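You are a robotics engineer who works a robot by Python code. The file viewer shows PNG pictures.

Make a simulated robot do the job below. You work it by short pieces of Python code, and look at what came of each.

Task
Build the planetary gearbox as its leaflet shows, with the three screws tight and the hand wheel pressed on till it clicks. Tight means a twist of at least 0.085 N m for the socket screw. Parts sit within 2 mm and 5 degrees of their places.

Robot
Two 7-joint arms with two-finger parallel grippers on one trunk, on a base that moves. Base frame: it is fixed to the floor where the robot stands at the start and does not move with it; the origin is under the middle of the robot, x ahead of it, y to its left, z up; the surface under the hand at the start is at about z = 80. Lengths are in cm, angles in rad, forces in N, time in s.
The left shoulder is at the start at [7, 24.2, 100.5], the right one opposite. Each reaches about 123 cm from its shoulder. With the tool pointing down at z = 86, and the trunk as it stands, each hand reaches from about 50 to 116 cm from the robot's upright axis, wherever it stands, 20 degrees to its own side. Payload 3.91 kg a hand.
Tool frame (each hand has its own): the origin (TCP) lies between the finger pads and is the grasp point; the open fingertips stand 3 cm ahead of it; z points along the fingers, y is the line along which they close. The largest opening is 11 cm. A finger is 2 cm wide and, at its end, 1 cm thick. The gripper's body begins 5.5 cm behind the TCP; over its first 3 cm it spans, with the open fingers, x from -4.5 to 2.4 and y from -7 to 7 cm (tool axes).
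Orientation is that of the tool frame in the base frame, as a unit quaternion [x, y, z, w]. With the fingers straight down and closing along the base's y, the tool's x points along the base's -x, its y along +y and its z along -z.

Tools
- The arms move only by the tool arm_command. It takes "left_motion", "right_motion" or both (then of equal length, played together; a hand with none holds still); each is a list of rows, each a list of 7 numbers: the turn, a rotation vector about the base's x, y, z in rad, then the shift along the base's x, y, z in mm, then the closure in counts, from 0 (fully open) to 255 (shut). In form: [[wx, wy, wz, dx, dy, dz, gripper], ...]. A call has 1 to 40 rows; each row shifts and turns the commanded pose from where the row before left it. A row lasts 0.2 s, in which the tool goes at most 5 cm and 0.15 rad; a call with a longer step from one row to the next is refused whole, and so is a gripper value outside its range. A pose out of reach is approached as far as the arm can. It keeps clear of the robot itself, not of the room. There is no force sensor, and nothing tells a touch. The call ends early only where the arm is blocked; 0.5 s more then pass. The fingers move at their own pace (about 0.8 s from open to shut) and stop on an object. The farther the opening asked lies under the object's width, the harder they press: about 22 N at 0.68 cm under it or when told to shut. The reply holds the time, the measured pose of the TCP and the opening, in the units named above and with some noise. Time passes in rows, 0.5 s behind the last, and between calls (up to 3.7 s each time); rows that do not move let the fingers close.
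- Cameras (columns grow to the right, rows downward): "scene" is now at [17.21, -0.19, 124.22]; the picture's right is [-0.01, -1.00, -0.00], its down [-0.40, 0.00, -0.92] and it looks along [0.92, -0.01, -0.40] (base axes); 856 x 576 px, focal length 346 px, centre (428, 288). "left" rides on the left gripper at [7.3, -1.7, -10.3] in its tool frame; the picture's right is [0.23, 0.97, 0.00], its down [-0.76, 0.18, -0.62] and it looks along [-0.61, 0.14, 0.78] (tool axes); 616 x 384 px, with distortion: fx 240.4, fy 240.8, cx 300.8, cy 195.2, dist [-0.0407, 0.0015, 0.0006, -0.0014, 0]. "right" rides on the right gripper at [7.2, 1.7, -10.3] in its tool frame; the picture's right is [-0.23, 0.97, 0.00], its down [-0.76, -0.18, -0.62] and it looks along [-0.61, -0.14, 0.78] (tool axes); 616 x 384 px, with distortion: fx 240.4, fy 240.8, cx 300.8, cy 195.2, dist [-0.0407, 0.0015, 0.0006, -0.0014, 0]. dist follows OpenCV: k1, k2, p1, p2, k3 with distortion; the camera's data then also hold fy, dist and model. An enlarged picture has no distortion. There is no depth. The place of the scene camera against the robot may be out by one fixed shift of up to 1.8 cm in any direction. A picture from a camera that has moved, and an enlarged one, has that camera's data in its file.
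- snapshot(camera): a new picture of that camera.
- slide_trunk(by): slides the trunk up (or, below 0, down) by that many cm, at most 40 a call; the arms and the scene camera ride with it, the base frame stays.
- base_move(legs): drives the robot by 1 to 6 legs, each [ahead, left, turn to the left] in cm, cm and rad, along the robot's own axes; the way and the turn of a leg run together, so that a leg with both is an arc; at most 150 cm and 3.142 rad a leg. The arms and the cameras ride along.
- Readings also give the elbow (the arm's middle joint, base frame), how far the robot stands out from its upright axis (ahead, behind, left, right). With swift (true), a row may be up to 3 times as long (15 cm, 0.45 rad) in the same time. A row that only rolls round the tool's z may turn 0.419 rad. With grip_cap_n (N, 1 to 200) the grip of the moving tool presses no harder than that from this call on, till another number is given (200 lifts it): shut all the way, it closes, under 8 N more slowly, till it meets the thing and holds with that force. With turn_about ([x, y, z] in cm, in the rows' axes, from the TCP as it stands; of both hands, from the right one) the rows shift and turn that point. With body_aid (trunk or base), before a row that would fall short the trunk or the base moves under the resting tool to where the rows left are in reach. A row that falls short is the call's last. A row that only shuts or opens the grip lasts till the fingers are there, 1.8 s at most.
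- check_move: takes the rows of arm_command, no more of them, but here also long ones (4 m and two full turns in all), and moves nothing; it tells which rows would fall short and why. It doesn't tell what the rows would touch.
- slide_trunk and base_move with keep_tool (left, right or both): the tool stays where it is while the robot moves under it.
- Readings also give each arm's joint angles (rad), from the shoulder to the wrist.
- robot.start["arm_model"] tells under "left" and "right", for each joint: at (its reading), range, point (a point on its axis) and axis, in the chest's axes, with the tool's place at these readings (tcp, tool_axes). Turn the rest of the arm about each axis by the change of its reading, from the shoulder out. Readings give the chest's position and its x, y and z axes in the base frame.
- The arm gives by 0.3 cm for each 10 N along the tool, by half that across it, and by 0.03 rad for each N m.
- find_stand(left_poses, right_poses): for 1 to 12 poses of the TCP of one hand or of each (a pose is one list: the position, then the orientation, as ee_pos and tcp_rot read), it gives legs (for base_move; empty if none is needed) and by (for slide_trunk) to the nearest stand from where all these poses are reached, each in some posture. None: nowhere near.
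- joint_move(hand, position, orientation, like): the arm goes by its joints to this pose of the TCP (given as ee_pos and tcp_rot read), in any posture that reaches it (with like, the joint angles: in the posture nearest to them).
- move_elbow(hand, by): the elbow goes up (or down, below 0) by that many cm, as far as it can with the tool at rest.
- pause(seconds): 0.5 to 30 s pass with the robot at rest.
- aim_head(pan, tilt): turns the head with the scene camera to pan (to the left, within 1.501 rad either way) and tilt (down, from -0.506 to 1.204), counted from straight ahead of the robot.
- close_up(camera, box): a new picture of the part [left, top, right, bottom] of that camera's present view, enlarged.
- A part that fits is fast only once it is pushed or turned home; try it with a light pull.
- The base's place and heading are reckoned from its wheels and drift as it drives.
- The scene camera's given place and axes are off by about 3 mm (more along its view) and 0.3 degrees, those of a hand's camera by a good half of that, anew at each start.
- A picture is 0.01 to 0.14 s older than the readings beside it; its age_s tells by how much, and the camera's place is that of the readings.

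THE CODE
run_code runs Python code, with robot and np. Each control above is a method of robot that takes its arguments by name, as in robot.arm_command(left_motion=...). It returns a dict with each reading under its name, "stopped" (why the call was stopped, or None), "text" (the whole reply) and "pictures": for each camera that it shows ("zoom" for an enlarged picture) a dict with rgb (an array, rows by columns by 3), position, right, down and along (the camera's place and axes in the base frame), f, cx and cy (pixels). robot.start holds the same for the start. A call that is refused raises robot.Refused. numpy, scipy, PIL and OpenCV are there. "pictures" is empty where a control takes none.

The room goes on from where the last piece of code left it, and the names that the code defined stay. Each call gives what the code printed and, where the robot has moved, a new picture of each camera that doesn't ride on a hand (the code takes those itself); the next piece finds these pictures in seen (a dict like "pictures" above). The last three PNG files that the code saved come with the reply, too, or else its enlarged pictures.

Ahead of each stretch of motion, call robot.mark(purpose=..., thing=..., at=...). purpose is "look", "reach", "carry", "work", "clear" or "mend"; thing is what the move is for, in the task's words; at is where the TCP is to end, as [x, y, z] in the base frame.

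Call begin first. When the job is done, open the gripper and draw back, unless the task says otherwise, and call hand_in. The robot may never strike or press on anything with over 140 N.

Request:
begin()

```text
The code runs in /workdir/runs/start0.
t: 0.0
left_ee_pos: [74.62, 19.0, 105.12]
left_tcp_rot: [0.0, 1.0, 0.001, -0.001]
left_opening: 10.99
left_joint angles: [1.593, 0.719, -1.124, 1.789, -1.454, 2.014, -2.042]
left_elbow: [50.09, 57.38, 103.29]
right_ee_pos: [82.21, -33.53, 107.92]
right_tcp_rot: [0.001, 1.0, 0.0, -0.001]
right_opening: 11.02
right_joint angles: [1.674, 0.826, -1.197, 1.557, -1.508, 2.014, -2.384]
right_elbow: [46.03, -61.54, 105.74]
trunk travel left (down, up): [-45.0, 49.0]
robot x, y, heading: [-0.06, 0.14, 0.001]
stands out: [88.9, 27.0, 66.8, 71.2]
chest position: [0.94, -0.11, 100.56]
chest axes: [[0.9999, 0.0, -0.0104], [0.0, 1.0, 0.0007], [0.0104, -0.0007, 0.9999]]
head pan, tilt: [-0.009, 0.401]
at 0 s; pictures: scene
```

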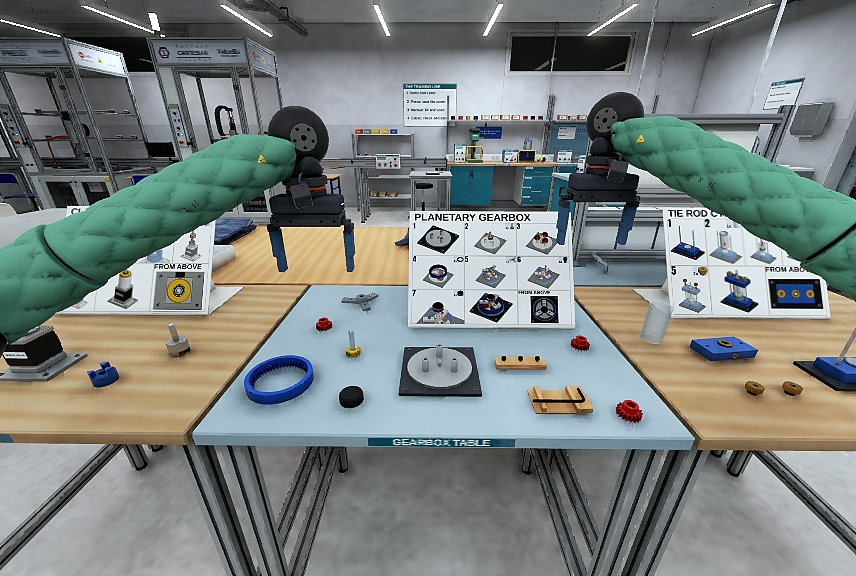

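```python
from PIL import Image
import cv2, json
print(robot.start.keys())
print(robot.start['arm_model'])
def save(p,name):
    Image.fromarray(np.asarray(p['rgb']).astype(np.uint8)).save(name)
r=robot.close_up(camera='scene',box=[400,205,585,335])
print(r['text']); p=r['pictures']['zoom']; print({k:(v if k!='rgb' else v.shape) for k,v in p.items()})
save(p,'a.png')
r=robot.close_up(camera='scene',box=[230,280,440,420]); save(r['pictures']['zoom'],'b.png')
r=robot.close_up(camera='scene',box=[470,310,660,440]); save(r['pictures']['zoom'],'c.png')
```

```text
dict_keys(['stopped', 'text', 't', 'left_ee_pos', 'left_tcp_rot', 'left_opening', 'left_joint angles', 'left_elbow', 'right_ee_pos', 'right_tcp_rot', 'right_opening', 'right_joint angles', 'right_elbow', 'trunk travel left (down, up)', 'robot x, y, heading', 'stands out', 'chest position', 'chest axes', 'head pan, tilt', 'pictures', 'arm_model'])
{'left': {'at': [1.59331, 0.7189, -1.12329, 1.78931, -1.45456, 2.01324, -2.04273], 'range': [[-1.15192, 2.96706], [-0.40143, 2.56563], [-2.56563, 2.56563], [0.03491, 2.51327], [-2.86234, 2.86234], [-2.00713, 2.00713], [-3.00197, 3.00197]], 'point': [[5.96, 15.66, 0.13], [5.96, 24.32, 0.12], [18.16, 35.0, 0.52], [48.78, 57.42, 3.12], [58.4, 46.4, 10.54], [72.06, 19.09, 25.36], [72.16, 19.08, 19.86]], 'axis': [[0.0, -1.0, 0.0007], [-0.0329, 0.0007, 0.9995], [-0.7521, -0.6586, -0.0243], [0.3145, -0.3263, -0.8914], [-0.4023, 0.8047, -0.4365], [0.8905, 0.4547, 0.0176], [-0.0199, 0.0003, 0.9998]], 'slides': [False, False, False, False, False, False, False], 'tcp': [72.43, 19.08, 6.36], 'tool_axes': [[-0.9998, 0.0, -0.0199], [0.0, 1.0, -0.0003], [0.0199, -0.0003, -0.9998]]}, 'right': {'at': [1.67429, 0.82467, -1.19695, 1.55631, -1.50762, 2.01428, -2.38377], 'range': [[-1.15192, 2.96706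], [-0.40143, 2.56563], [-2.56563, 2.56563], [0.03491, 2.51327], [-2.86234, 2.86234], [-2.00713, 2.00713], [-3.00197, 3.00197]], 'point': [[5.96, -15.52, 0.15], [5.96, -24.18, 0.15], [16.9, -36.09, 1.41], [44.79, -61.55, 5.99], [57.6, -54.38, 13.3], [79.58, -33.28, 28.28], [79.69, -33.29, 22.78]], 'axis': [[0.0, -1.0, 0.0007], [0.1137, -0.0007, -0.9935], [0.6744, -0.7343, 0.0777], [-0.3723, -0.2473, 0.8945], [0.6474, 0.6214, 0.4413], [-0.6872, 0.7263, -0.0146], [0.0199, -0.0013, -0.9998]], 'slides': [False, False, False, False, False, False, False], 'tcp': [79.96, -33.31, 9.29], 'tool_axes': [[-0.9998, 0.0001, -0.0199], [0.0001, 1.0, -0.0013], [0.0199, -0.0013, -0.9998]]}}
4.43 times; it has an f, cx and cy of its own
{'position': array([ 17.21,  -0.19, 124.22]), 'right': array([-8.9e-03, -1.0e+00, -6.0e-04]), 'down': array([-0.4001,  0.0041, -0.9165]), 'along': array([ 0.9164, -0.008 , -0.4001]), 'f': 1531.0, 'cx': 142.2, 'cy': 367.8, 'age_s': 0.036, 'rgb': (576, 856, 3)}
at 0 s; pictures: a.png, b.png, c.png
```

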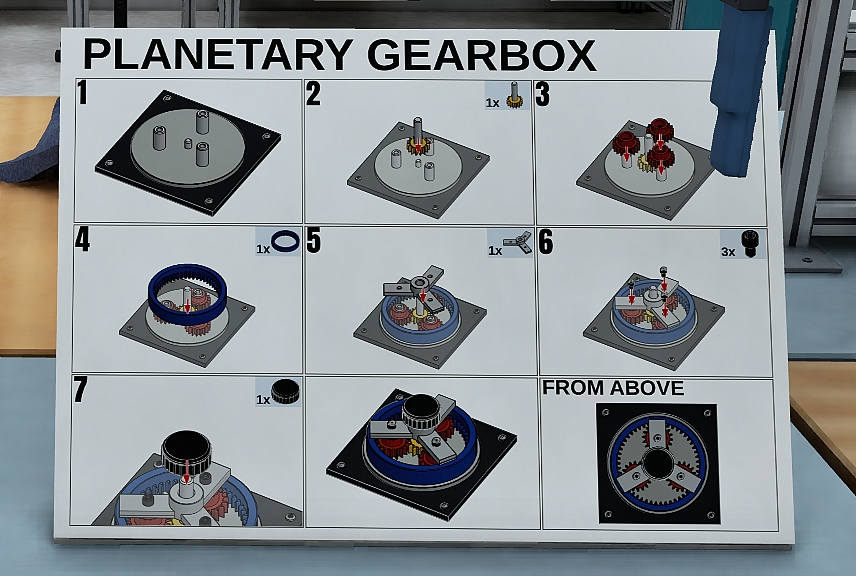

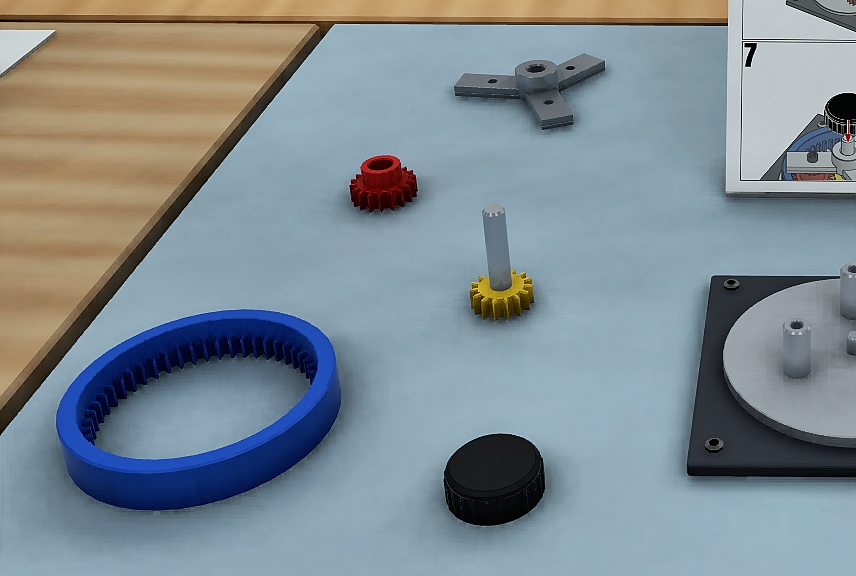

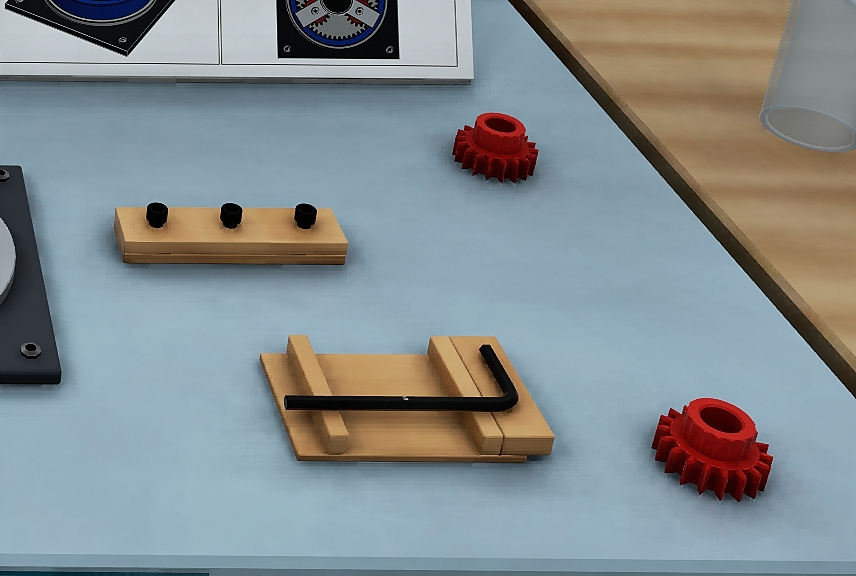

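```python
def zoom(cam,box,name=None):
    r=robot.close_up(camera=cam,box=box); p=r['pictures']['zoom']
    if name: save(p,name)
    return p
def big(p,name,crop=None,s=2):
    im=np.asarray(p['rgb']).astype(np.uint8)
    if crop: im=im[crop[1]:crop[3],crop[0]:crop[2]]
    im=cv2.resize(im,None,fx=s,fy=s,interpolation=cv2.INTER_CUBIC)
    Image.fromarray(im).save(name)
p=zoom('scene',[410,215,525,292]); big(p,'a.png',s=1.6)
p=zoom('scene',[460,245,575,325]); big(p,'b.png',s=1.6)
p=zoom('scene',[405,255,520,330]); big(p,'c.png',s=1.6)
```

```text
at 0 s; pictures: a.png, b.png, c.png
```

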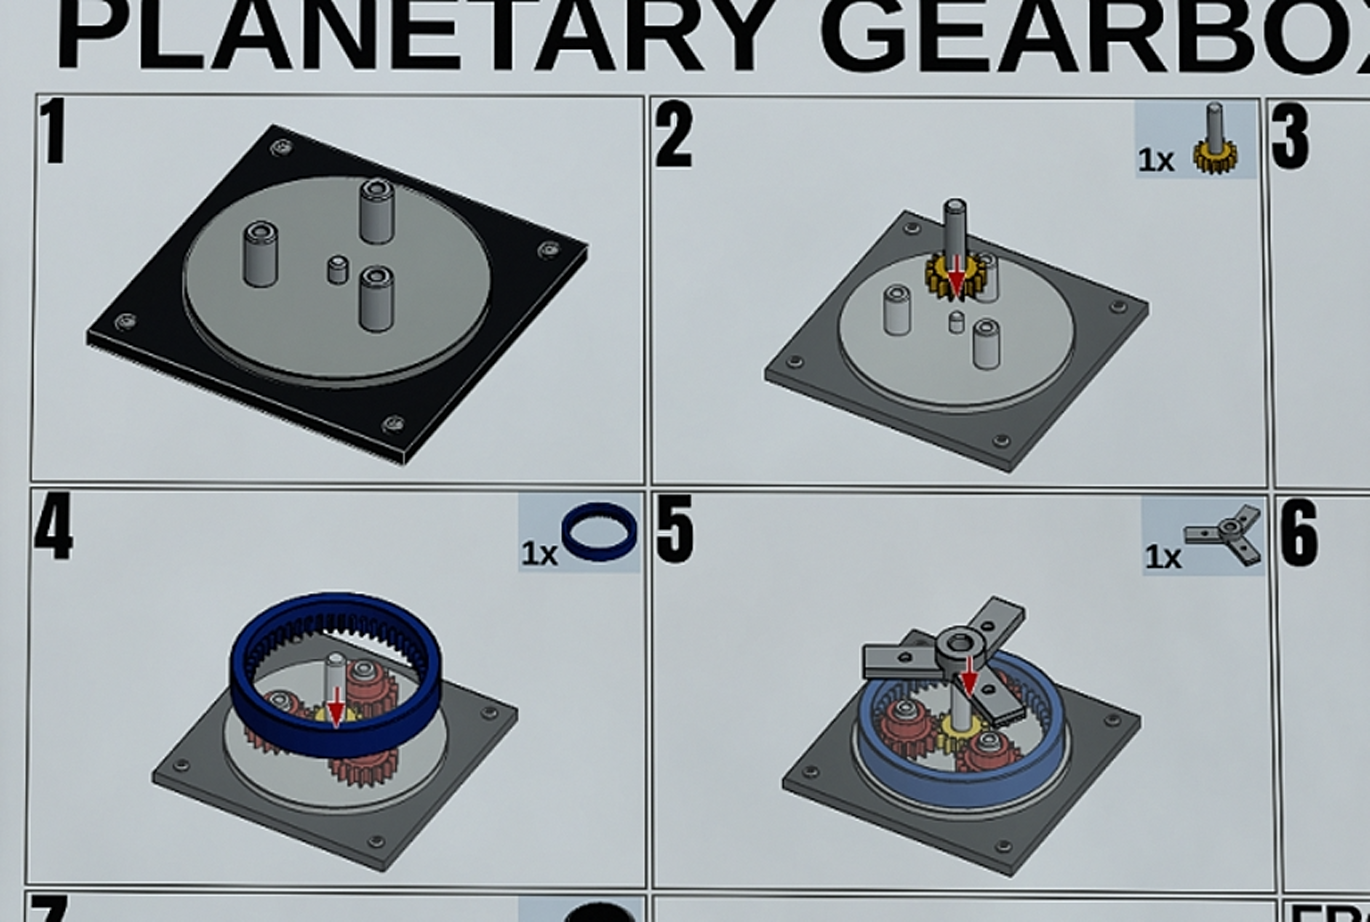

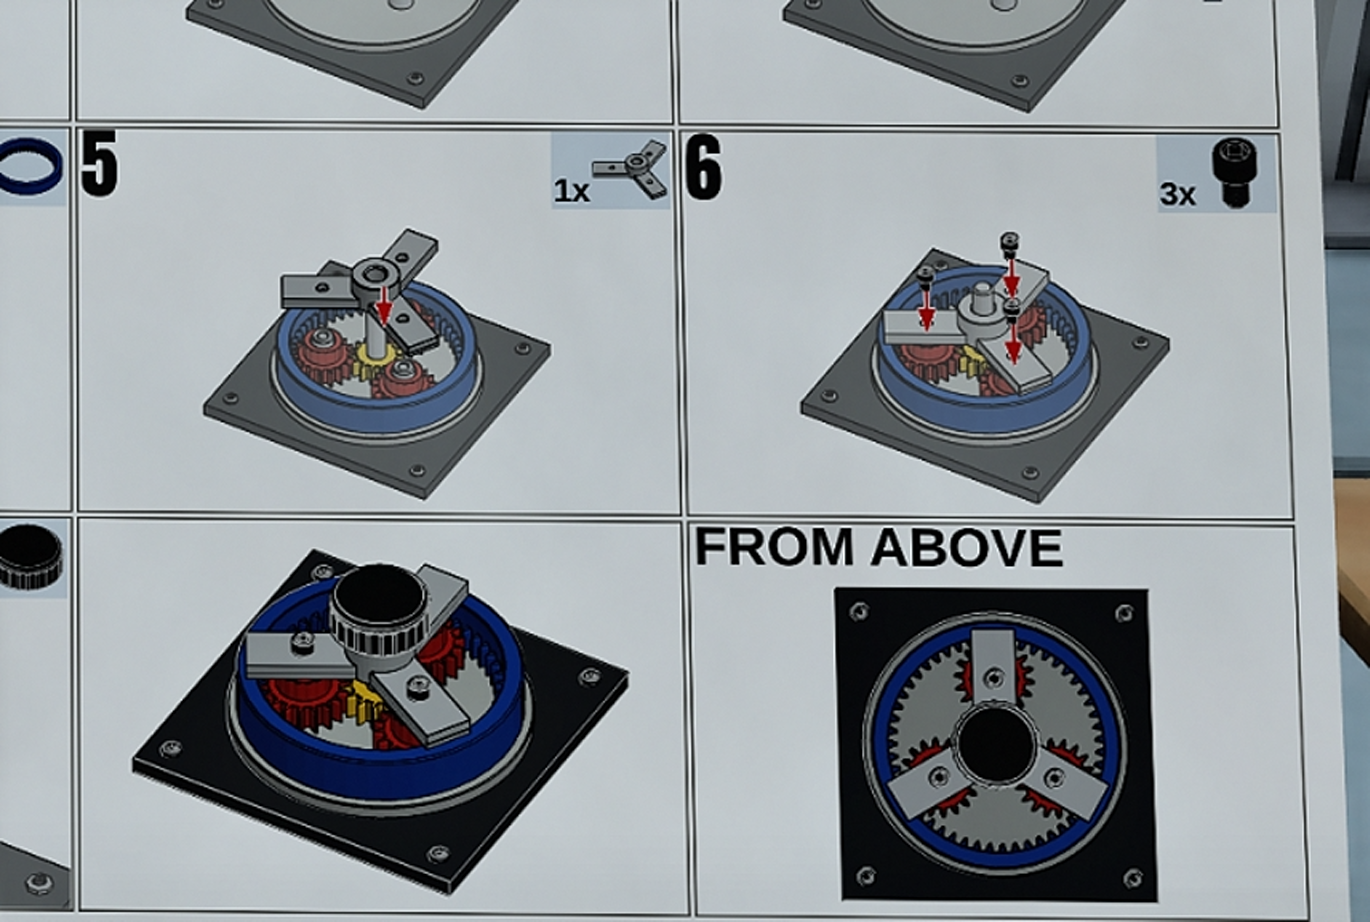

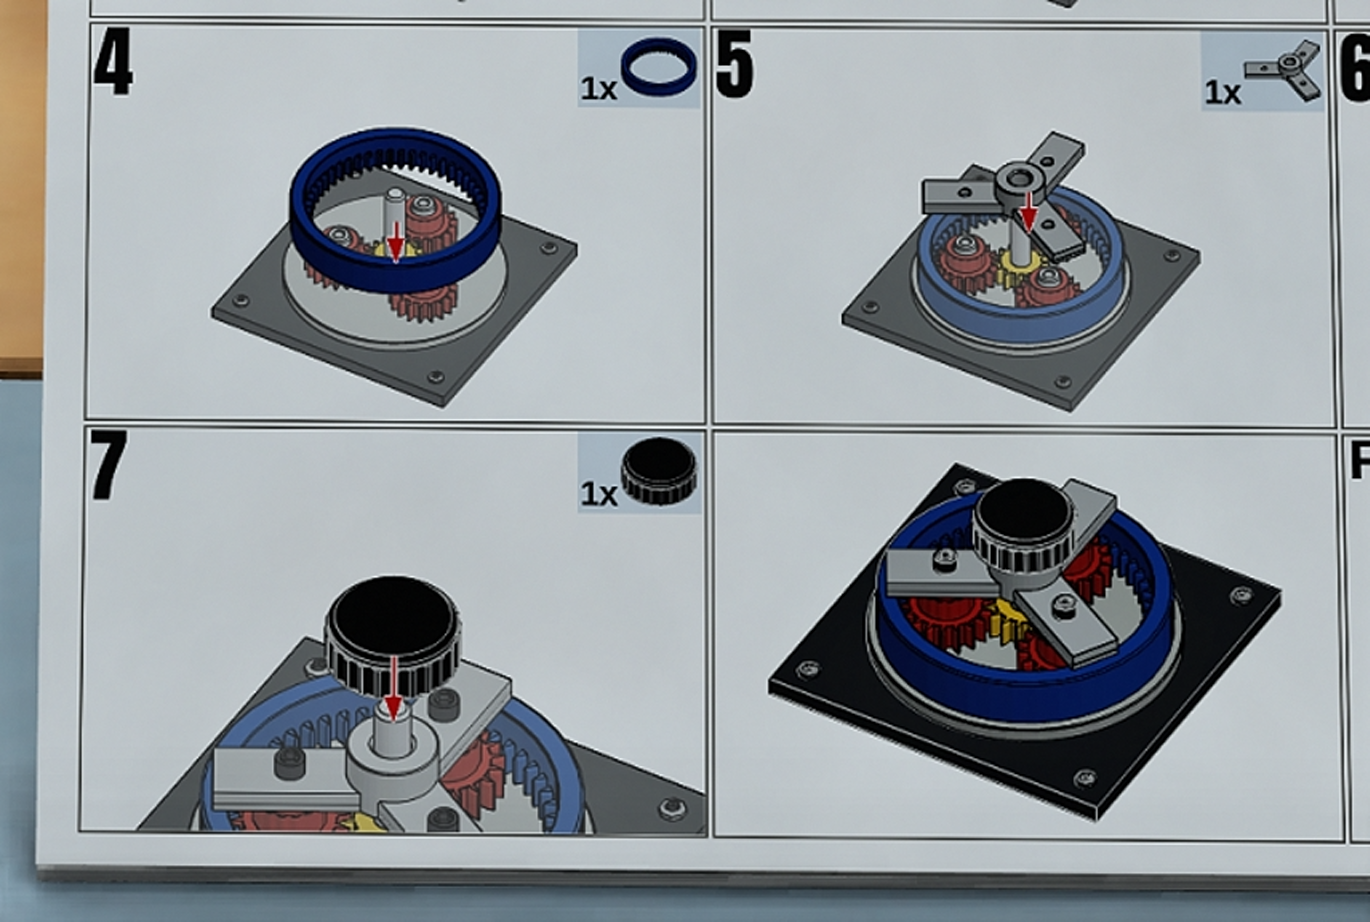

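```python
L0=robot.snapshot(camera='left'); print(L0['text']); pL0=L0['pictures']['left']; big(pL0,'a.png',s=2)
R0=robot.snapshot(camera='right'); pR0=R0['pictures']['right']; big(pR0,'b.png',s=2)
print({k:(v if k!='rgb' else v.shape) for k,v in pL0.items()})
pB=zoom('scene',[370,325,512,420]); big(pB,'c.png',s=1.6)
print({k:(v if k!='rgb' else v.shape) for k,v in pB.items()})
```

```text
taken
{'position': array([ 67.2 ,  17.38, 115.54]), 'right': array([-0.2276,  0.9737,  0.0011]), 'down': array([0.7624, 0.1775, 0.6224]), 'along': array([ 0.6059,  0.1425, -0.7827]), 'f': 240.4, 'cx': 300.8, 'cy': 195.2, 'fy': 240.8, 'dist': array([-0.0407,  0.0015,  0.0006, -0.0014,  0.    ]), 'model': 'radial', 'age_s': 0.02, 'rgb': (384, 616, 3)}
{'position': array([ 17.21,  -0.19, 124.22]), 'right': array([-8.9e-03, -1.0e+00, -6.0e-04]), 'down': array([-0.4001,  0.0041, -0.9165]), 'along': array([ 0.9164, -0.008 , -0.4001]), 'f': 2083.0, 'cx': 349.6, 'cy': -221.4, 'age_s': 0.036, 'rgb': (576, 856, 3)}
at 0 s; pictures: a.png, b.png, c.png
```

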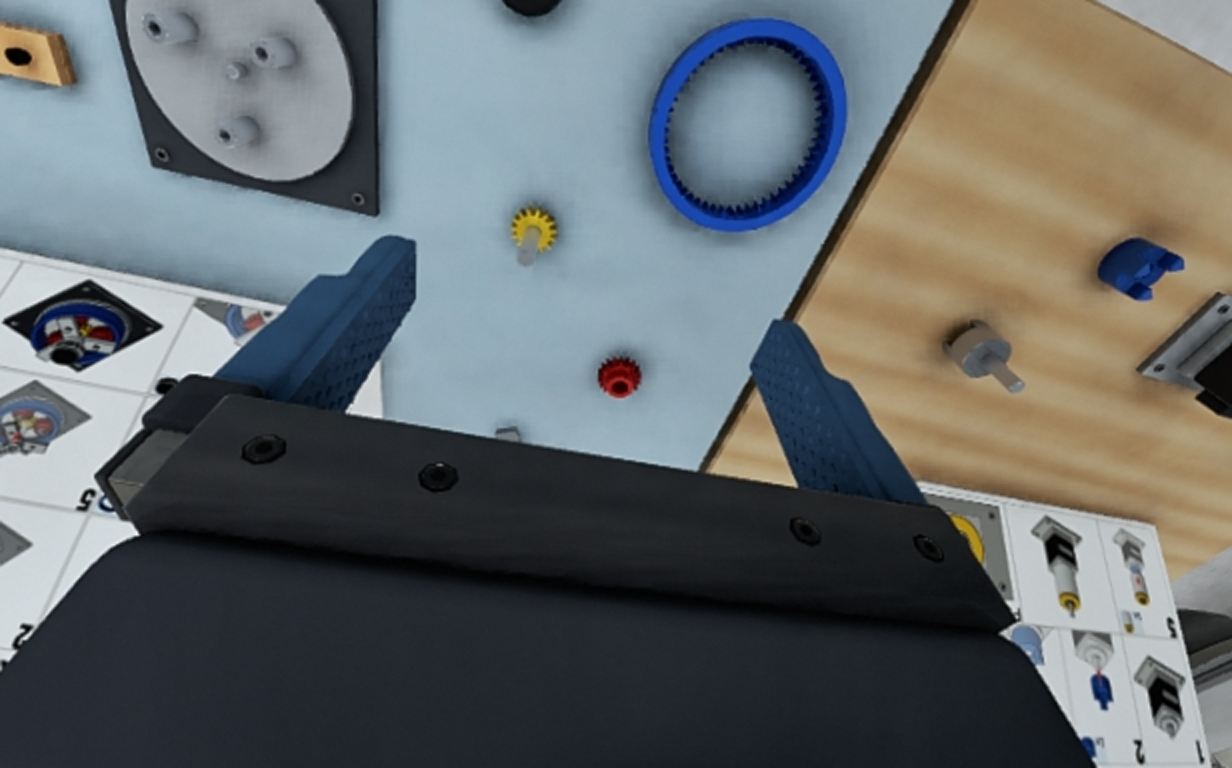

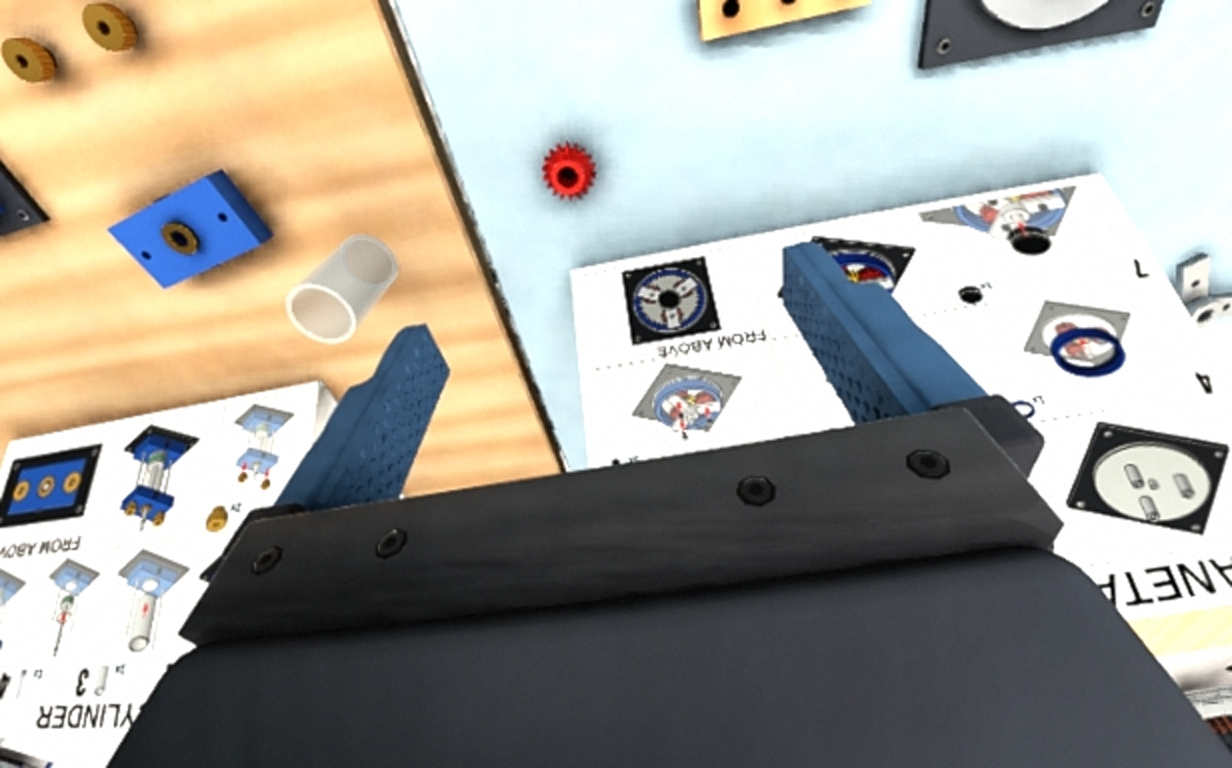

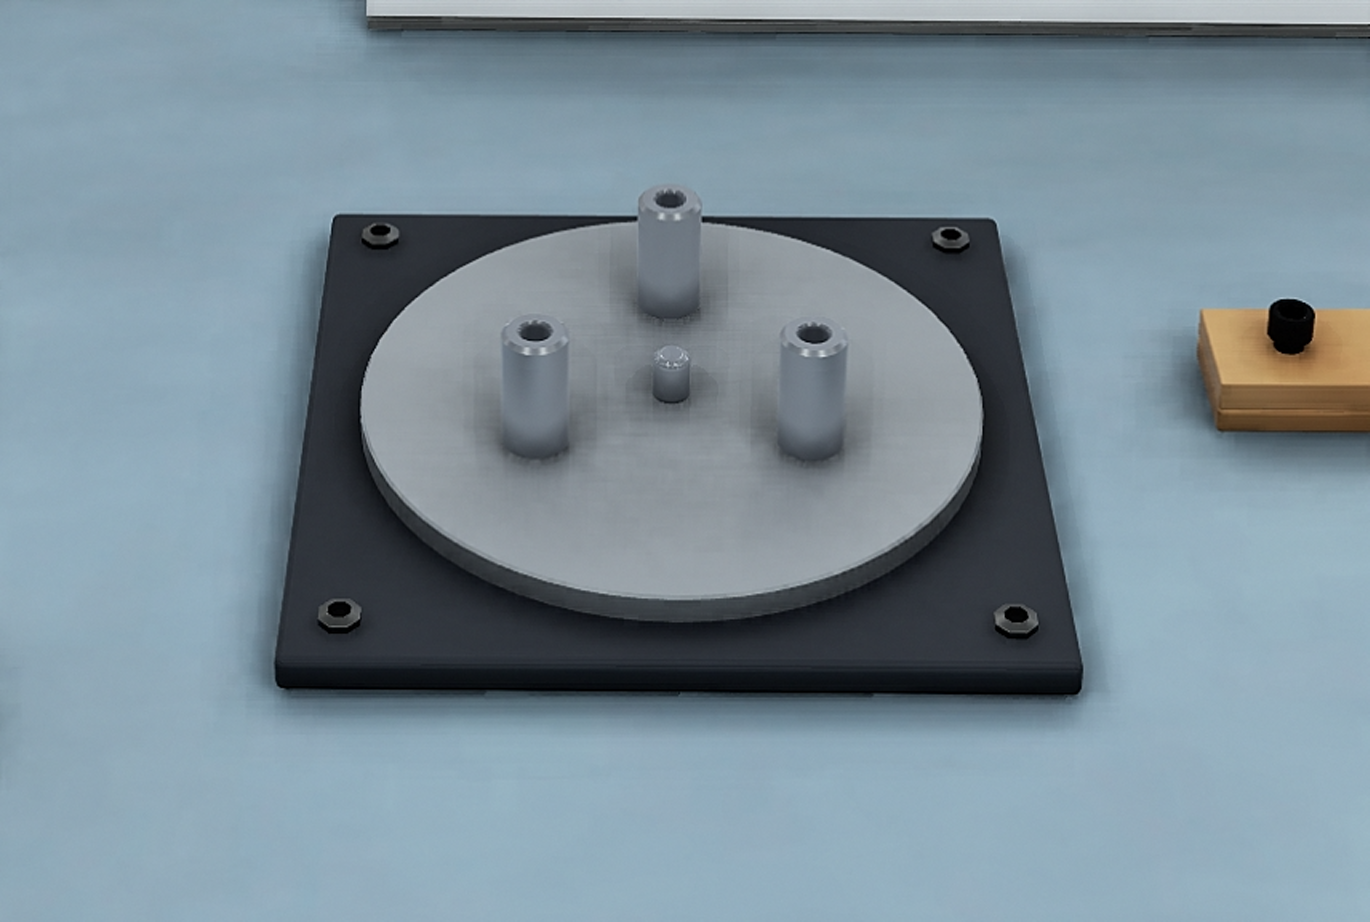

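```python
from scipy.spatial.transform import Rotation as Rot
from scipy.optimize import least_squares
def ray(p,u,v):
    if 'dist' in p and p.get('dist') is not None and np.any(p['dist']):
        K=np.array([[p['f'],0,p['cx']],[0,p.get('fy',p['f']),p['cy']],[0,0,1]])
        xy=cv2.undistortPoints(np.array([[[u,v]]],float),K,np.array(p['dist'],float))[0,0]
    else:
        xy=np.array([(u-p['cx'])/p['f'],(v-p['cy'])/p.get('fy',p['f'])])
    d=np.array(p['along'])+xy[0]*np.array(p['right'])+xy[1]*np.array(p['down'])
    return np.array(p['position'],float),d/np.linalg.norm(d)
def onz(p,u,v,z):
    o,d=ray(p,u,v); return o+d*(z-o[2])/d[2]
def proj(p,X):
    X=np.atleast_2d(np.array(X,float))-np.array(p['position'])
    x=X@np.array(p['right']);y=X@np.array(p['down']);z=X@np.array(p['along'])
    x=x/z;y=y/z
    if 'dist' in p and p.get('dist') is not None and np.any(p['dist']):
        k1,k2,p1,p2,k3=p['dist'];r2=x*x+y*y;g=1+k1*r2+k2*r2*r2+k3*r2**3
        x,y=x*g+2*p1*x*y+p2*(r2+2*x*x),y*g+p1*(r2+2*y*y)+2*p2*x*y
    return np.stack([p['f']*x+p['cx'],p.get('fy',p['f'])*y+p['cy']],1)
def tri(obs):
    A=np.zeros((3,3));b=np.zeros(3);rs=[]
    for p,u,v in obs:
        o,d=ray(p,u,v);M=np.eye(3)-np.outer(d,d);A+=M;b+=M@o;rs.append((o,M))
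    X=np.linalg.solve(A,b)
    return X,[float(np.linalg.norm(M@(X-o))) for o,M in rs]
np.set_printoptions(precision=3,suppress=True,linewidth=150)
zL1=zoom('left',[45,0,205,110],'a.png')
zL2=zoom('left',[215,90,375,215],'b.png')
zR1=zoom('right',[440,0,600,100],'c.png')
for p in (zL1,zL2,zR1): print({k:(v if k!='rgb' else v.shape) for k,v in p.items()})
```

```text
{'position': array([ 67.2 ,  17.38, 115.54]), 'right': array([-0.228,  0.974,  0.001]), 'down': array([0.762, 0.177, 0.622]), 'along': array([ 0.606,  0.142, -0.783]), 'f': 738.6, 'cx': 880.9, 'cy': 649.2, 'age_s': 0.02, 'rgb': (385, 616, 3)}
{'position': array([ 67.2 ,  17.38, 115.54]), 'right': array([-0.228,  0.974,  0.001]), 'down': array([0.762, 0.177, 0.622]), 'along': array([ 0.606,  0.142, -0.783]), 'f': 732.5, 'cx': 325.4, 'cy': 324.3, 'age_s': 0.02, 'rgb': (385, 616, 3)}
{'position': array([ 75.  , -31.85, 118.21]), 'right': array([0.227, 0.974, 0.001]), 'down': array([ 0.763, -0.178,  0.622]), 'along': array([ 0.606, -0.14 , -0.783]), 'f': 763.3, 'cx': -451.9, 'cy': 693.9, 'age_s': 0.048, 'rgb': (385, 616, 3)}
at 0 s; pictures: a.png, b.png, c.png
```

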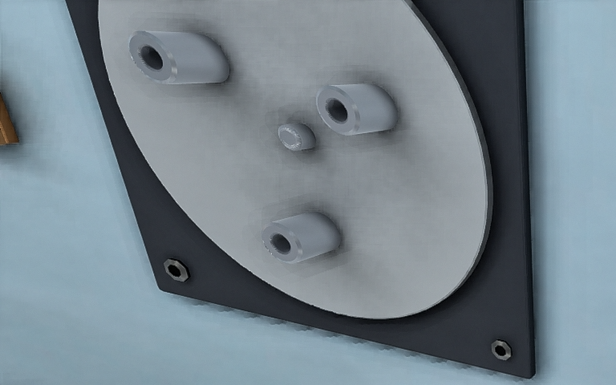

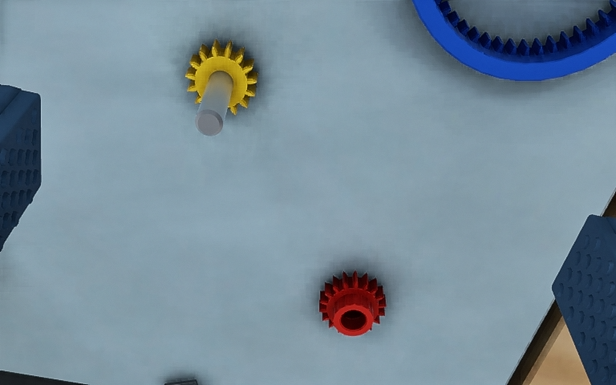

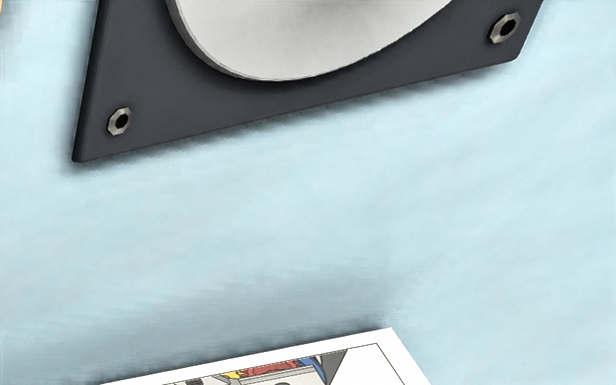

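```python
def darkc(p,u,v,r=10,thr=None,frac=0.4):
    im=cv2.cvtColor(np.asarray(p['rgb']).astype(np.uint8),cv2.COLOR_RGB2GRAY).astype(float)
    u0,v0=int(round(u)),int(round(v))
    sub=im[v0-r:v0+r+1,u0-r:u0+r+1]
    c=sub[r-2:r+3,r-2:r+3].min()
    if thr is None: thr=c+frac*(np.percentile(sub,85)-c)
    m=(sub<thr).astype(np.uint8)
    n,lab=cv2.connectedComponents(m,connectivity=4)
    s=sub[r-2:r+3,r-2:r+3]; iy,ix=np.unravel_index(s.argmin(),s.shape)
    l=lab[r-2+iy,r-2+ix]
    ys,xs=np.nonzero(lab==l)
    return xs.mean()+u0-r,ys.mean()+v0-r,len(xs)
S={'FL':(380/1.6,231/1.6),'FR':(951/1.6,235/1.6),'NL':(339/1.6,609/1.6),'NR':(1016/1.6,614/1.6),'pF':(670/1.6,199/1.6),'pL':(535/1.6,331/1.6),'pR':(813/1.6,333/1.6)}
for k in S: print(k,darkc(pB,*S[k],r=14 if k[0]=='p' else 8))
LL={'FL':(500,350),'FR':(175,270),'pF':(280,244),'pL':(337,111),'pR':(151,57)}
for k in LL: print(k,darkc(zL1,*LL[k],r=16 if k[0]=='p' else 9))
RR={'FL':(508,27),'FR':(121,121)}
for k in RR: print(k,darkc(zR1,*RR[k],r=11))
for k in RR: print(k,tri([(zL1,*LL[k]),(zR1,*RR[k])]))
for k in LL: print(k,tri([(zL1,*LL[k]),(pB,*S[k])]))
for k in RR: print(k,tri([(pB,*S[k]),(zR1,*RR[k])]))
```

```text
FL (np.float64(237.2258064516129), np.float64(143.51612903225808), 62)
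FR (np.float64(593.7384615384616), np.float64(146.04615384615386), 65)
NL (np.float64(211.5486725663717), np.float64(380.4070796460177), 113)
NR (np.float64(634.6929824561404), np.float64(383.6842105263158), 114)
pF (np.float64(418.4468085106383), np.float64(124.58865248226951), 141)
pL (np.float64(334.33529411764704), np.float64(207.28235294117647), 170)
pR (np.float64(508.235632183908), np.float64(208.77586206896552), 174)
FL (np.float64(499.95238095238096), np.float64(350.4047619047619), 84)
FR (np.float64(173.93939393939394), np.float64(270.34343434343435), 99)
pF (np.float64(280.771186440678), np.float64(242.885593220339), 236)
pL (np.float64(337.4329896907216), np.float64(110.42268041237114), 291)
pR (np.float64(151.80555555555554), np.float64(57.55246913580247), 324)
FL (np.float64(507.4480519480519), np.float64(27.188311688311686), 154)
FR (np.float64(121.3560606060606), np.float64(120.72727272727272), 132)
FL (array([81.181,  2.966, 80.947]), [0.12658915962864684, 0.12658915962865058])
FR (array([ 80.926, -10.246,  80.881]), [0.14722560617412728, 0.14722560617414682])
FL (array([80.619,  3.369, 82.138]), [0.0895543113501758, 0.08955431135017614])
FR (array([80.384, -9.448, 82.059]), [0.12310918044392481, 0.12310918044393258])
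pF (array([77.363, -2.987, 85.039]), [0.10179947533645062, 0.10179947533645661])
pL (array([72.624, -0.093, 85.041]), [0.11111427824390598, 0.11111427824392368])
pR (array([72.473, -5.63 , 85.044]), [0.11976946375520535, 0.11976946375521237])
FL (array([81.428,  3.118, 81.33 ]), [0.3627231329657687, 0.3627231329657833])
FR (array([81.232, -9.989, 81.268]), [0.4219787471735738, 0.4219787471735818])
at 0 s; pictures: none, as the robot has not moved
```

```python
def crop(p,box,name,s=4,gamma=1.0,grid=0):
    im=np.asarray(p['rgb']).astype(np.uint8)[box[1]:box[3],box[0]:box[2]]
    if gamma!=1.0: im=(255*(im/255.)**gamma).astype(np.uint8)
    im=cv2.resize(im,None,fx=s,fy=s,interpolation=cv2.INTER_CUBIC)
    if grid:
        for u in range((box[0]//grid+1)*grid,box[2],grid):
            x=int((u-box[0]+0.5)*s); cv2.line(im,(x,0),(x,8),(0,255,0),1); cv2.putText(im,str(u),(x+2,20),0,0.4,(0,255,0),1)
        for v in range((box[1]//grid+1)*grid,box[3],grid):
            y=int((v-box[1]+0.5)*s); cv2.line(im,(0,y),(8,y),(0,255,0),1); cv2.putText(im,str(v),(10,y+4),0,0.4,(0,255,0),1)
    if name: Image.fromarray(im).save(name)
    return im
pK=zoom('scene',[480,340,622,435]); crop(pK,[60,60,440,200],'a.png',s=3.5,gamma=0.6,grid=20)
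crop(pK,[270,250,700,470],'b.png',s=3,gamma=0.6,grid=20)
pS=zoom('scene',[280,280,422,375]); crop(pS,[180,40,640,490],'c.png',s=2.5,gamma=0.8,grid=20)
```

```text
at 0 s; pictures: a.png, b.png, c.png
```

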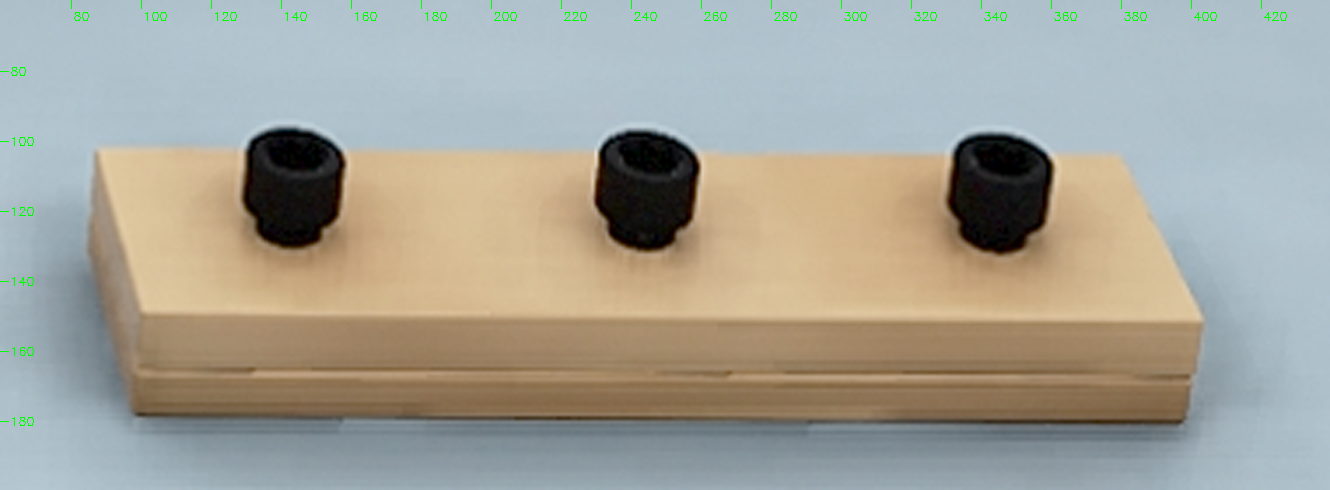

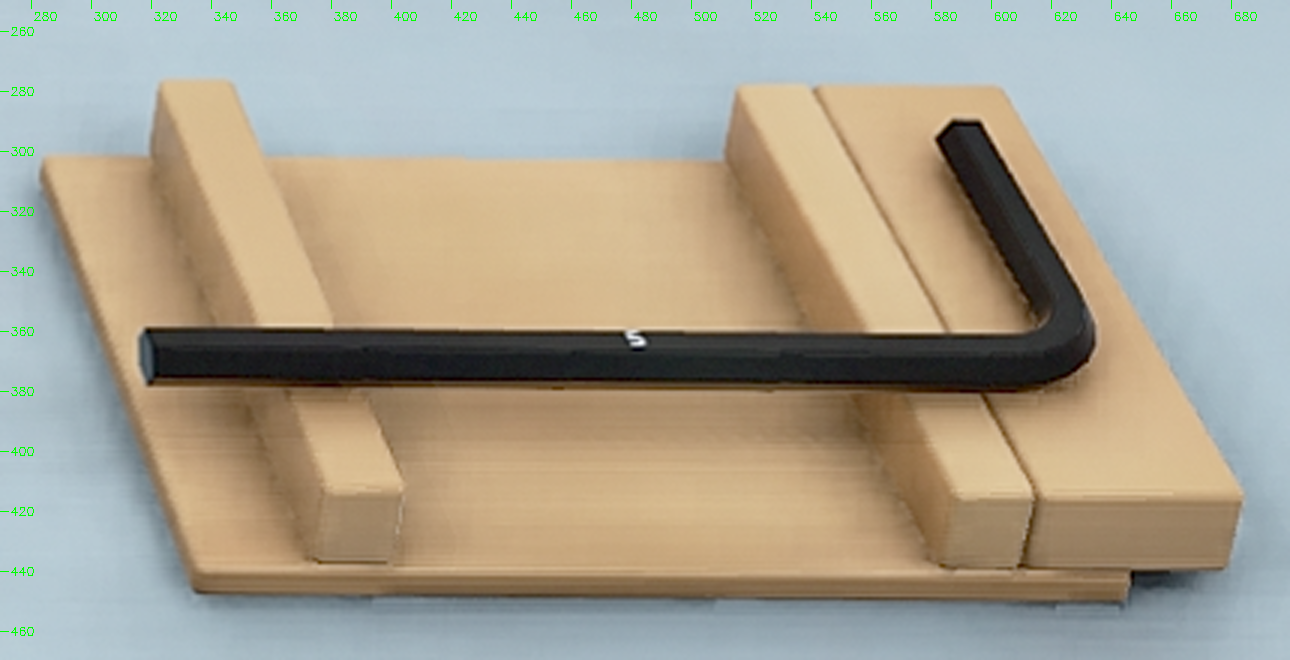

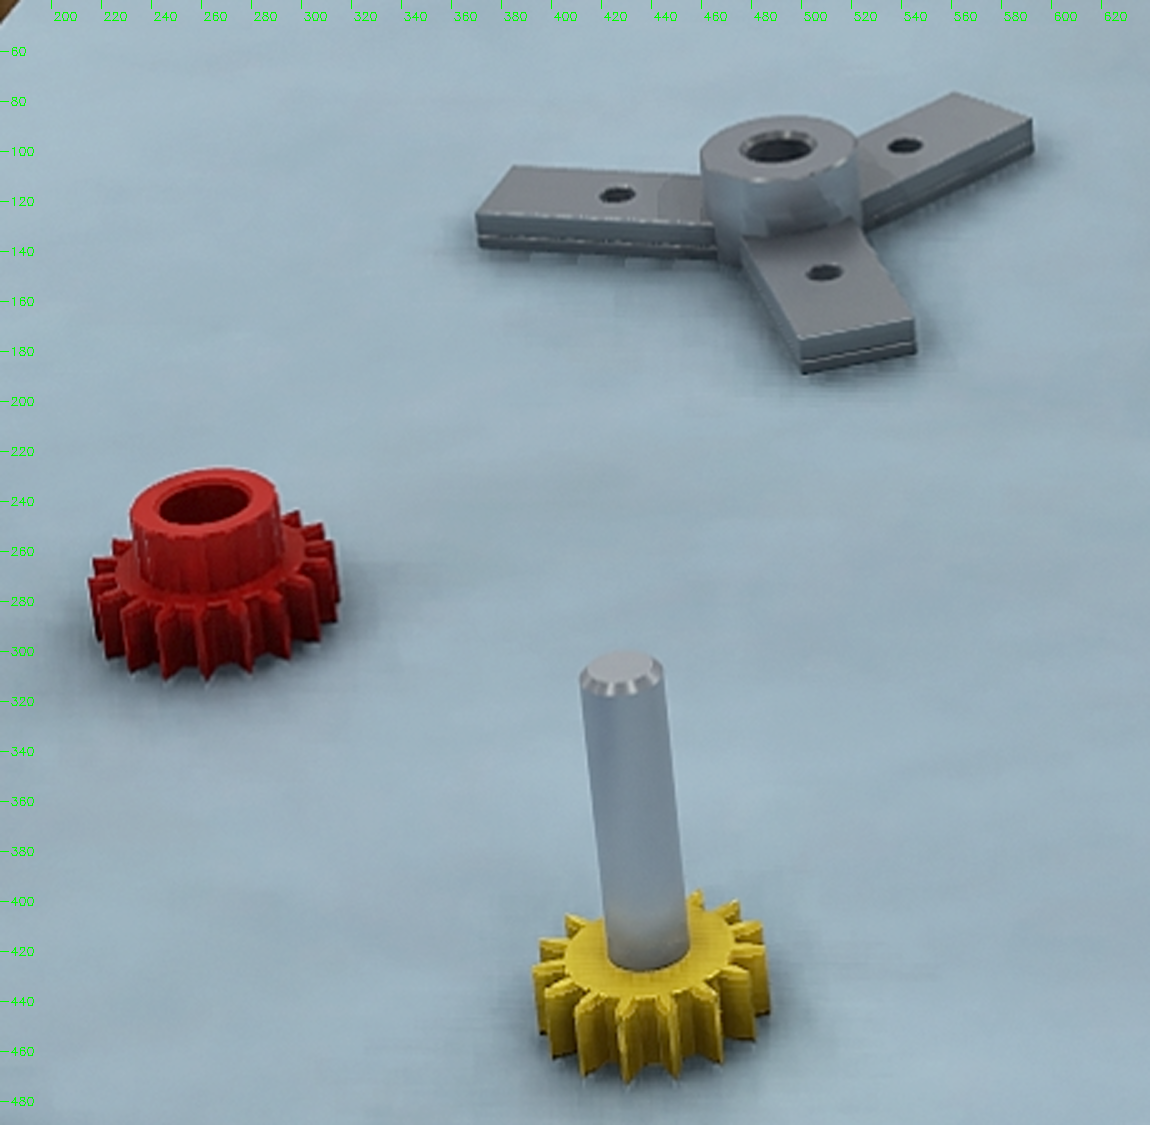

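```python
zL3=zoom('left',[235,90,335,155]); a=crop(zL3,[0,0,616,385],None,s=1.5,grid=40)
zL4=zoom('left',[270,160,370,225]); b=crop(zL4,[0,0,616,385],None,s=1.5,grid=40)
zR2=zoom('right',[235,55,335,120]); c=crop(zR2,[0,0,616,385],None,s=1.5,grid=40)
Image.fromarray(np.vstack([a,b])).save('a.png')
zR3=zoom('right',[340,0,440,62]); d=crop(zR3,[0,0,616,385],None,s=1.5,grid=40)
Image.fromarray(np.vstack([c,d])).save('b.png')
pP2=zoom('scene',[520,300,662,395]); crop(pP2,[280,180,450,340],'c.png',s=5,gamma=0.8,grid=20)
print(zL3['f'],zL4['f'],zR2['f'],zR3['f'])
```

```text
1403.3 1419.5 1381.7 1336.5
at 0 s; pictures: a.png, b.png, c.png
```

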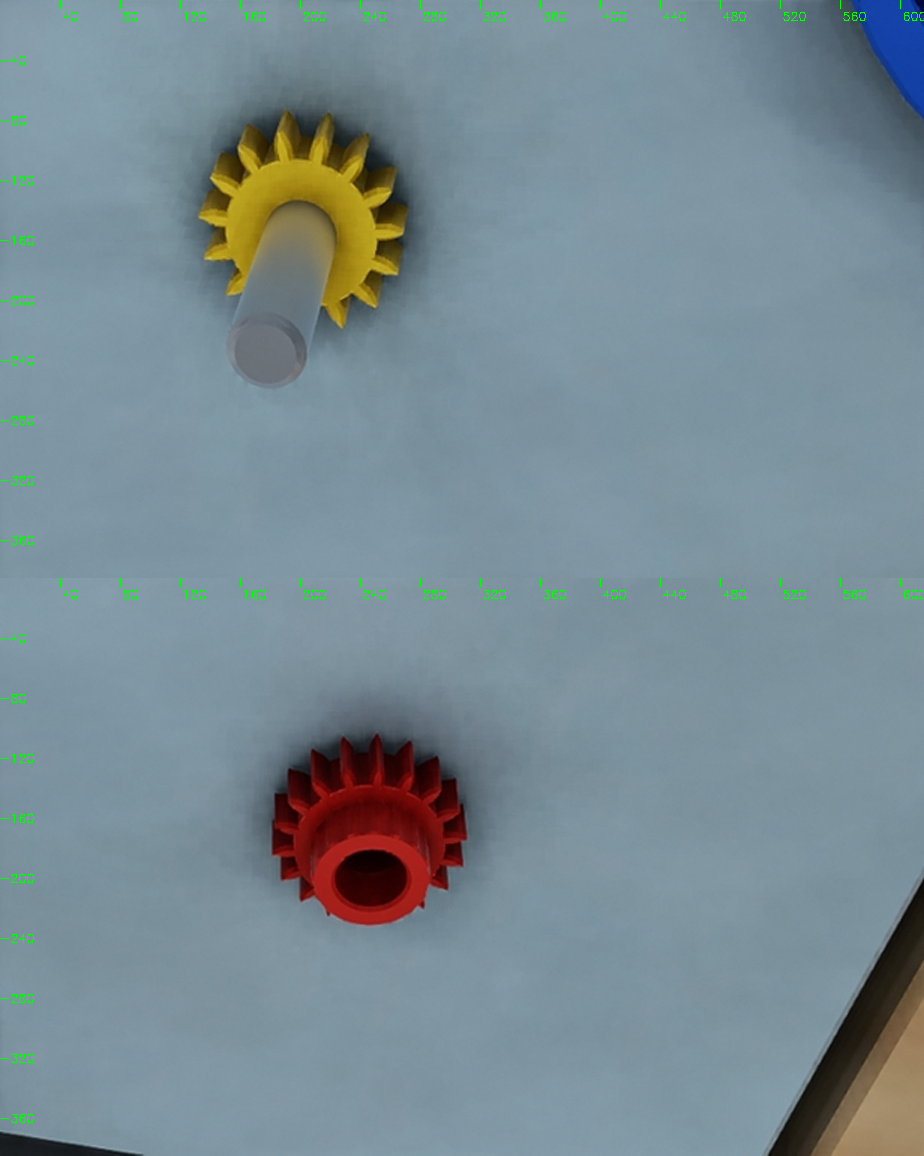

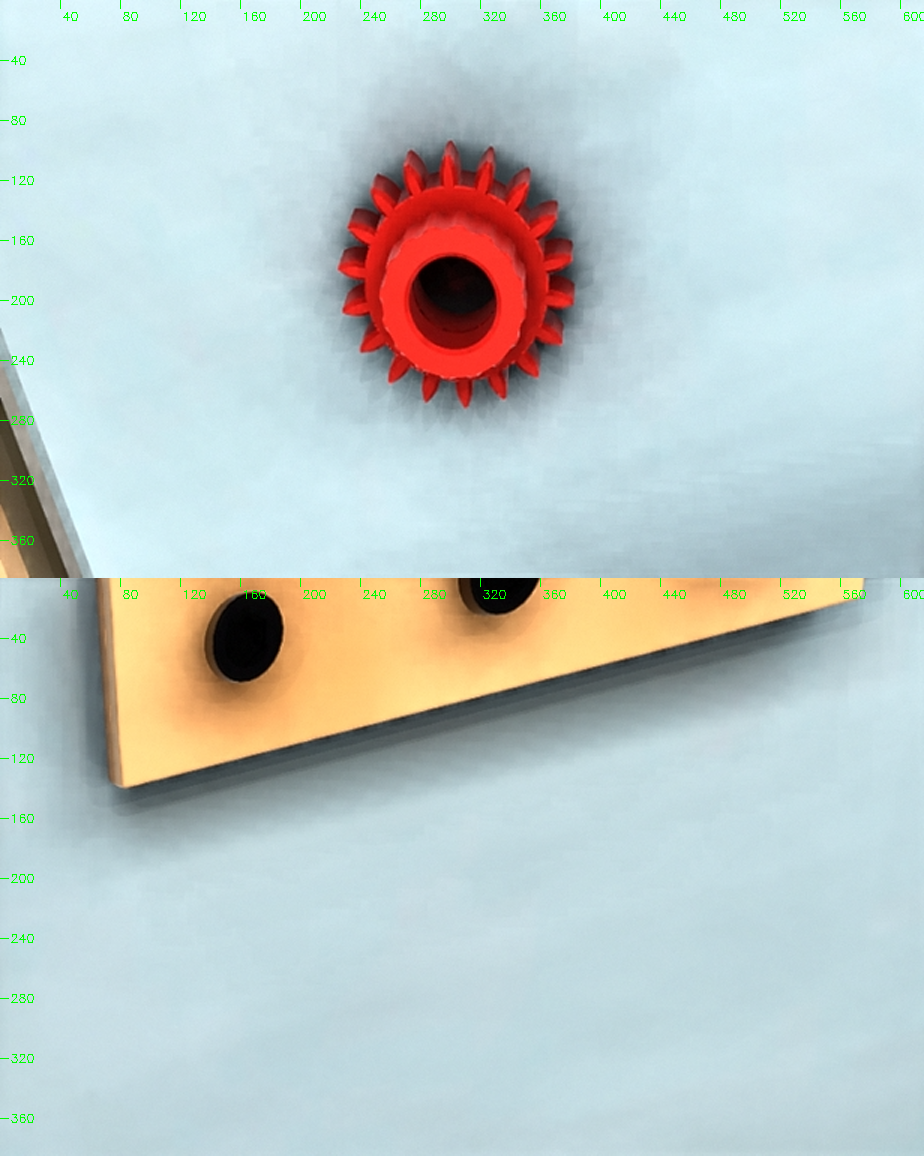

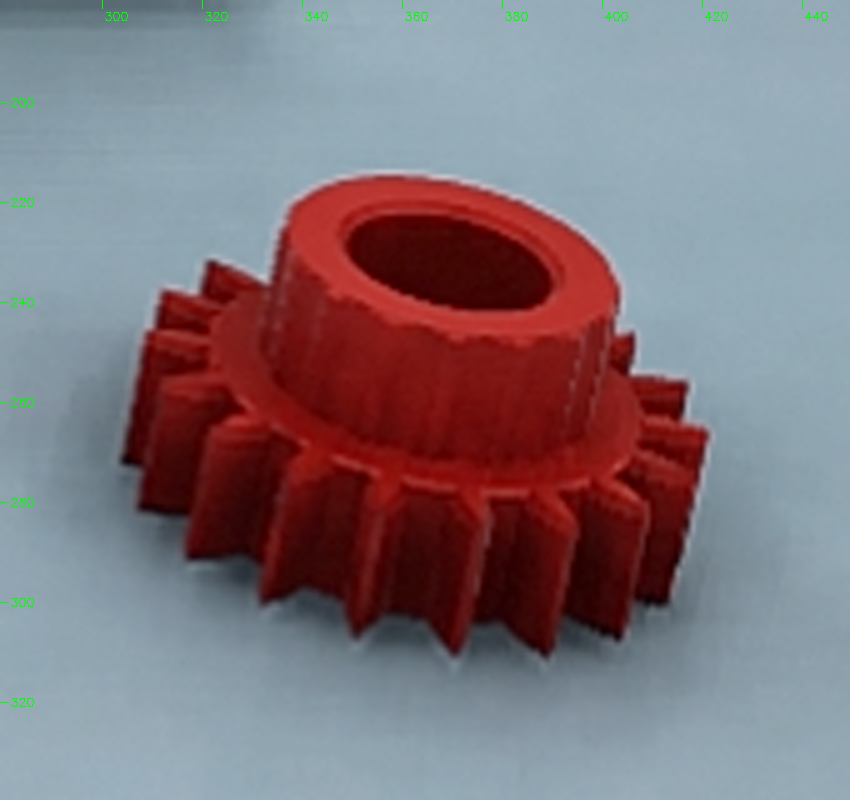

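```python
Sc={k:darkc(pB,*S[k],r=14 if k[0]=='p' else 8)[:2] for k in S}
Lc={k:darkc(zL1,*LL[k],r=16 if k[0]=='p' else 9)[:2] for k in LL}
Rc={k:darkc(zR1,*RR[k],r=11)[:2] for k in RR}
obs={'FL':[('s',pB,Sc['FL']),('l',zL1,Lc['FL']),('r',zR1,Rc['FL'])],
'FR':[('s',pB,Sc['FR']),('l',zL1,Lc['FR']),('r',zR1,Rc['FR'])],
'pF':[('s',pB,Sc['pF']),('l',zL1,Lc['pF'])],
'pL':[('s',pB,Sc['pL']),('l',zL1,Lc['pL'])],
'pR':[('s',pB,Sc['pR']),('l',zL1,Lc['pR'])],
'sun':[('s',pS,(180+622/2.5-.5,40+666/2.5-.5)),('l',zL3,(266/1.5-.5,353/1.5-.5))],
'P1':[('s',pS,(180+204/2.5-.5,40+502/2.5-.5)),('l',zL4,(370/1.5-.5,(879-578)/1.5-.5))],
'P2':[('s',pP2,(280+451/5-.5,180+260/5-.5)),('r',zR2,(452/1.5-.5,303/1.5-.5))],
's3':[('s',pK,(60+1003/3.5-.5,60+157/3.5-.5)),('r',zR3,(247/1.5-.5,(636-578)/1.5-.5))],
}
def adj(p,x):
    q=dict(p); R=Rot.from_rotvec(x[3:6]).as_matrix()
    q['position']=np.array(p['position'])+x[:3]
    for k in('right','down','along'): q[k]=R@np.array(p[k])
    return q
keys=list(obs)
X0=np.array([tri([(p,*uv) for c,p,uv in obs[k]])[0] for k in keys])
def res(x):
    c={'s':x[0:6],'l':x[6:12],'r':x[12:18]};X=x[18:].reshape(-1,3);r=[]
    for i,k in enumerate(keys):
        for cc,p,uv in obs[k]:
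            r+=list((proj(adj(p,c[cc]),X[i])[0]-uv)/0.7)
    r+=list(x[0:3]/1.0)+list(x[3:6]/0.004)
    for o in(6,12): r+=list(x[o:o+3]/0.15)+list(x[o+3:o+6]/0.0025)
    ix={k:i for i,k in enumerate(keys)}
    r+=[(X[ix['FL'],2]-X[ix['FR'],2])/0.01,(X[ix['P1'],2]-X[ix['P2'],2])/0.02,(X[ix['pF'],2]-X[ix['pL'],2])/0.01,(X[ix['pF'],2]-X[ix['pR'],2])/0.01]
    return np.array(r)
sol=least_squares(res,np.r_[np.zeros(18),X0.ravel()])
print(sol.x[:18].reshape(3,6),sol.cost)
PX=dict(zip(keys,sol.x[18:].reshape(-1,3)))
for k in keys: print(k,PX[k])
cS=sol.x[:6]
sd=np.sqrt(np.diag(np.linalg.inv(sol.jac.T@sol.jac))); print(sd[:18].reshape(3,6), sd[18:].reshape(-1,3))
```

```text
[[-1.447 -0.297 -0.024 -0.002 -0.    -0.001]
 [ 0.099 -0.018  0.032  0.001 -0.     0.002]
 [-0.067  0.024 -0.031 -0.001  0.001 -0.001]] 3.590010980623274
FL [81.24   2.977 80.883]
FR [ 80.975 -10.242  80.882]
pF [77.81  -3.571 83.889]
pL [72.917 -0.601 83.888]
pR [72.796 -6.318 83.888]
sun [80.831 15.494 85.822]
P1 [92.539 25.028 82.109]
P2 [ 83.343 -36.303  82.109]
s3 [ 76.094 -24.075  82.038]
[[0.296 0.203 0.239 0.001 0.003 0.002]
 [0.122 0.147 0.123 0.002 0.002 0.002]
 [0.123 0.147 0.123 0.002 0.002 0.002]] [[0.141 0.128 0.219]
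 [0.137 0.12  0.219]
 [0.132 0.121 0.206]
 [0.126 0.122 0.206]
 [0.127 0.121 0.206]
 [0.142 0.155 0.208]
 [0.213 0.204 0.236]
 [0.152 0.185 0.236]
 [0.129 0.139 0.218]]
at 0 s; pictures: none, as the robot has not moved
```

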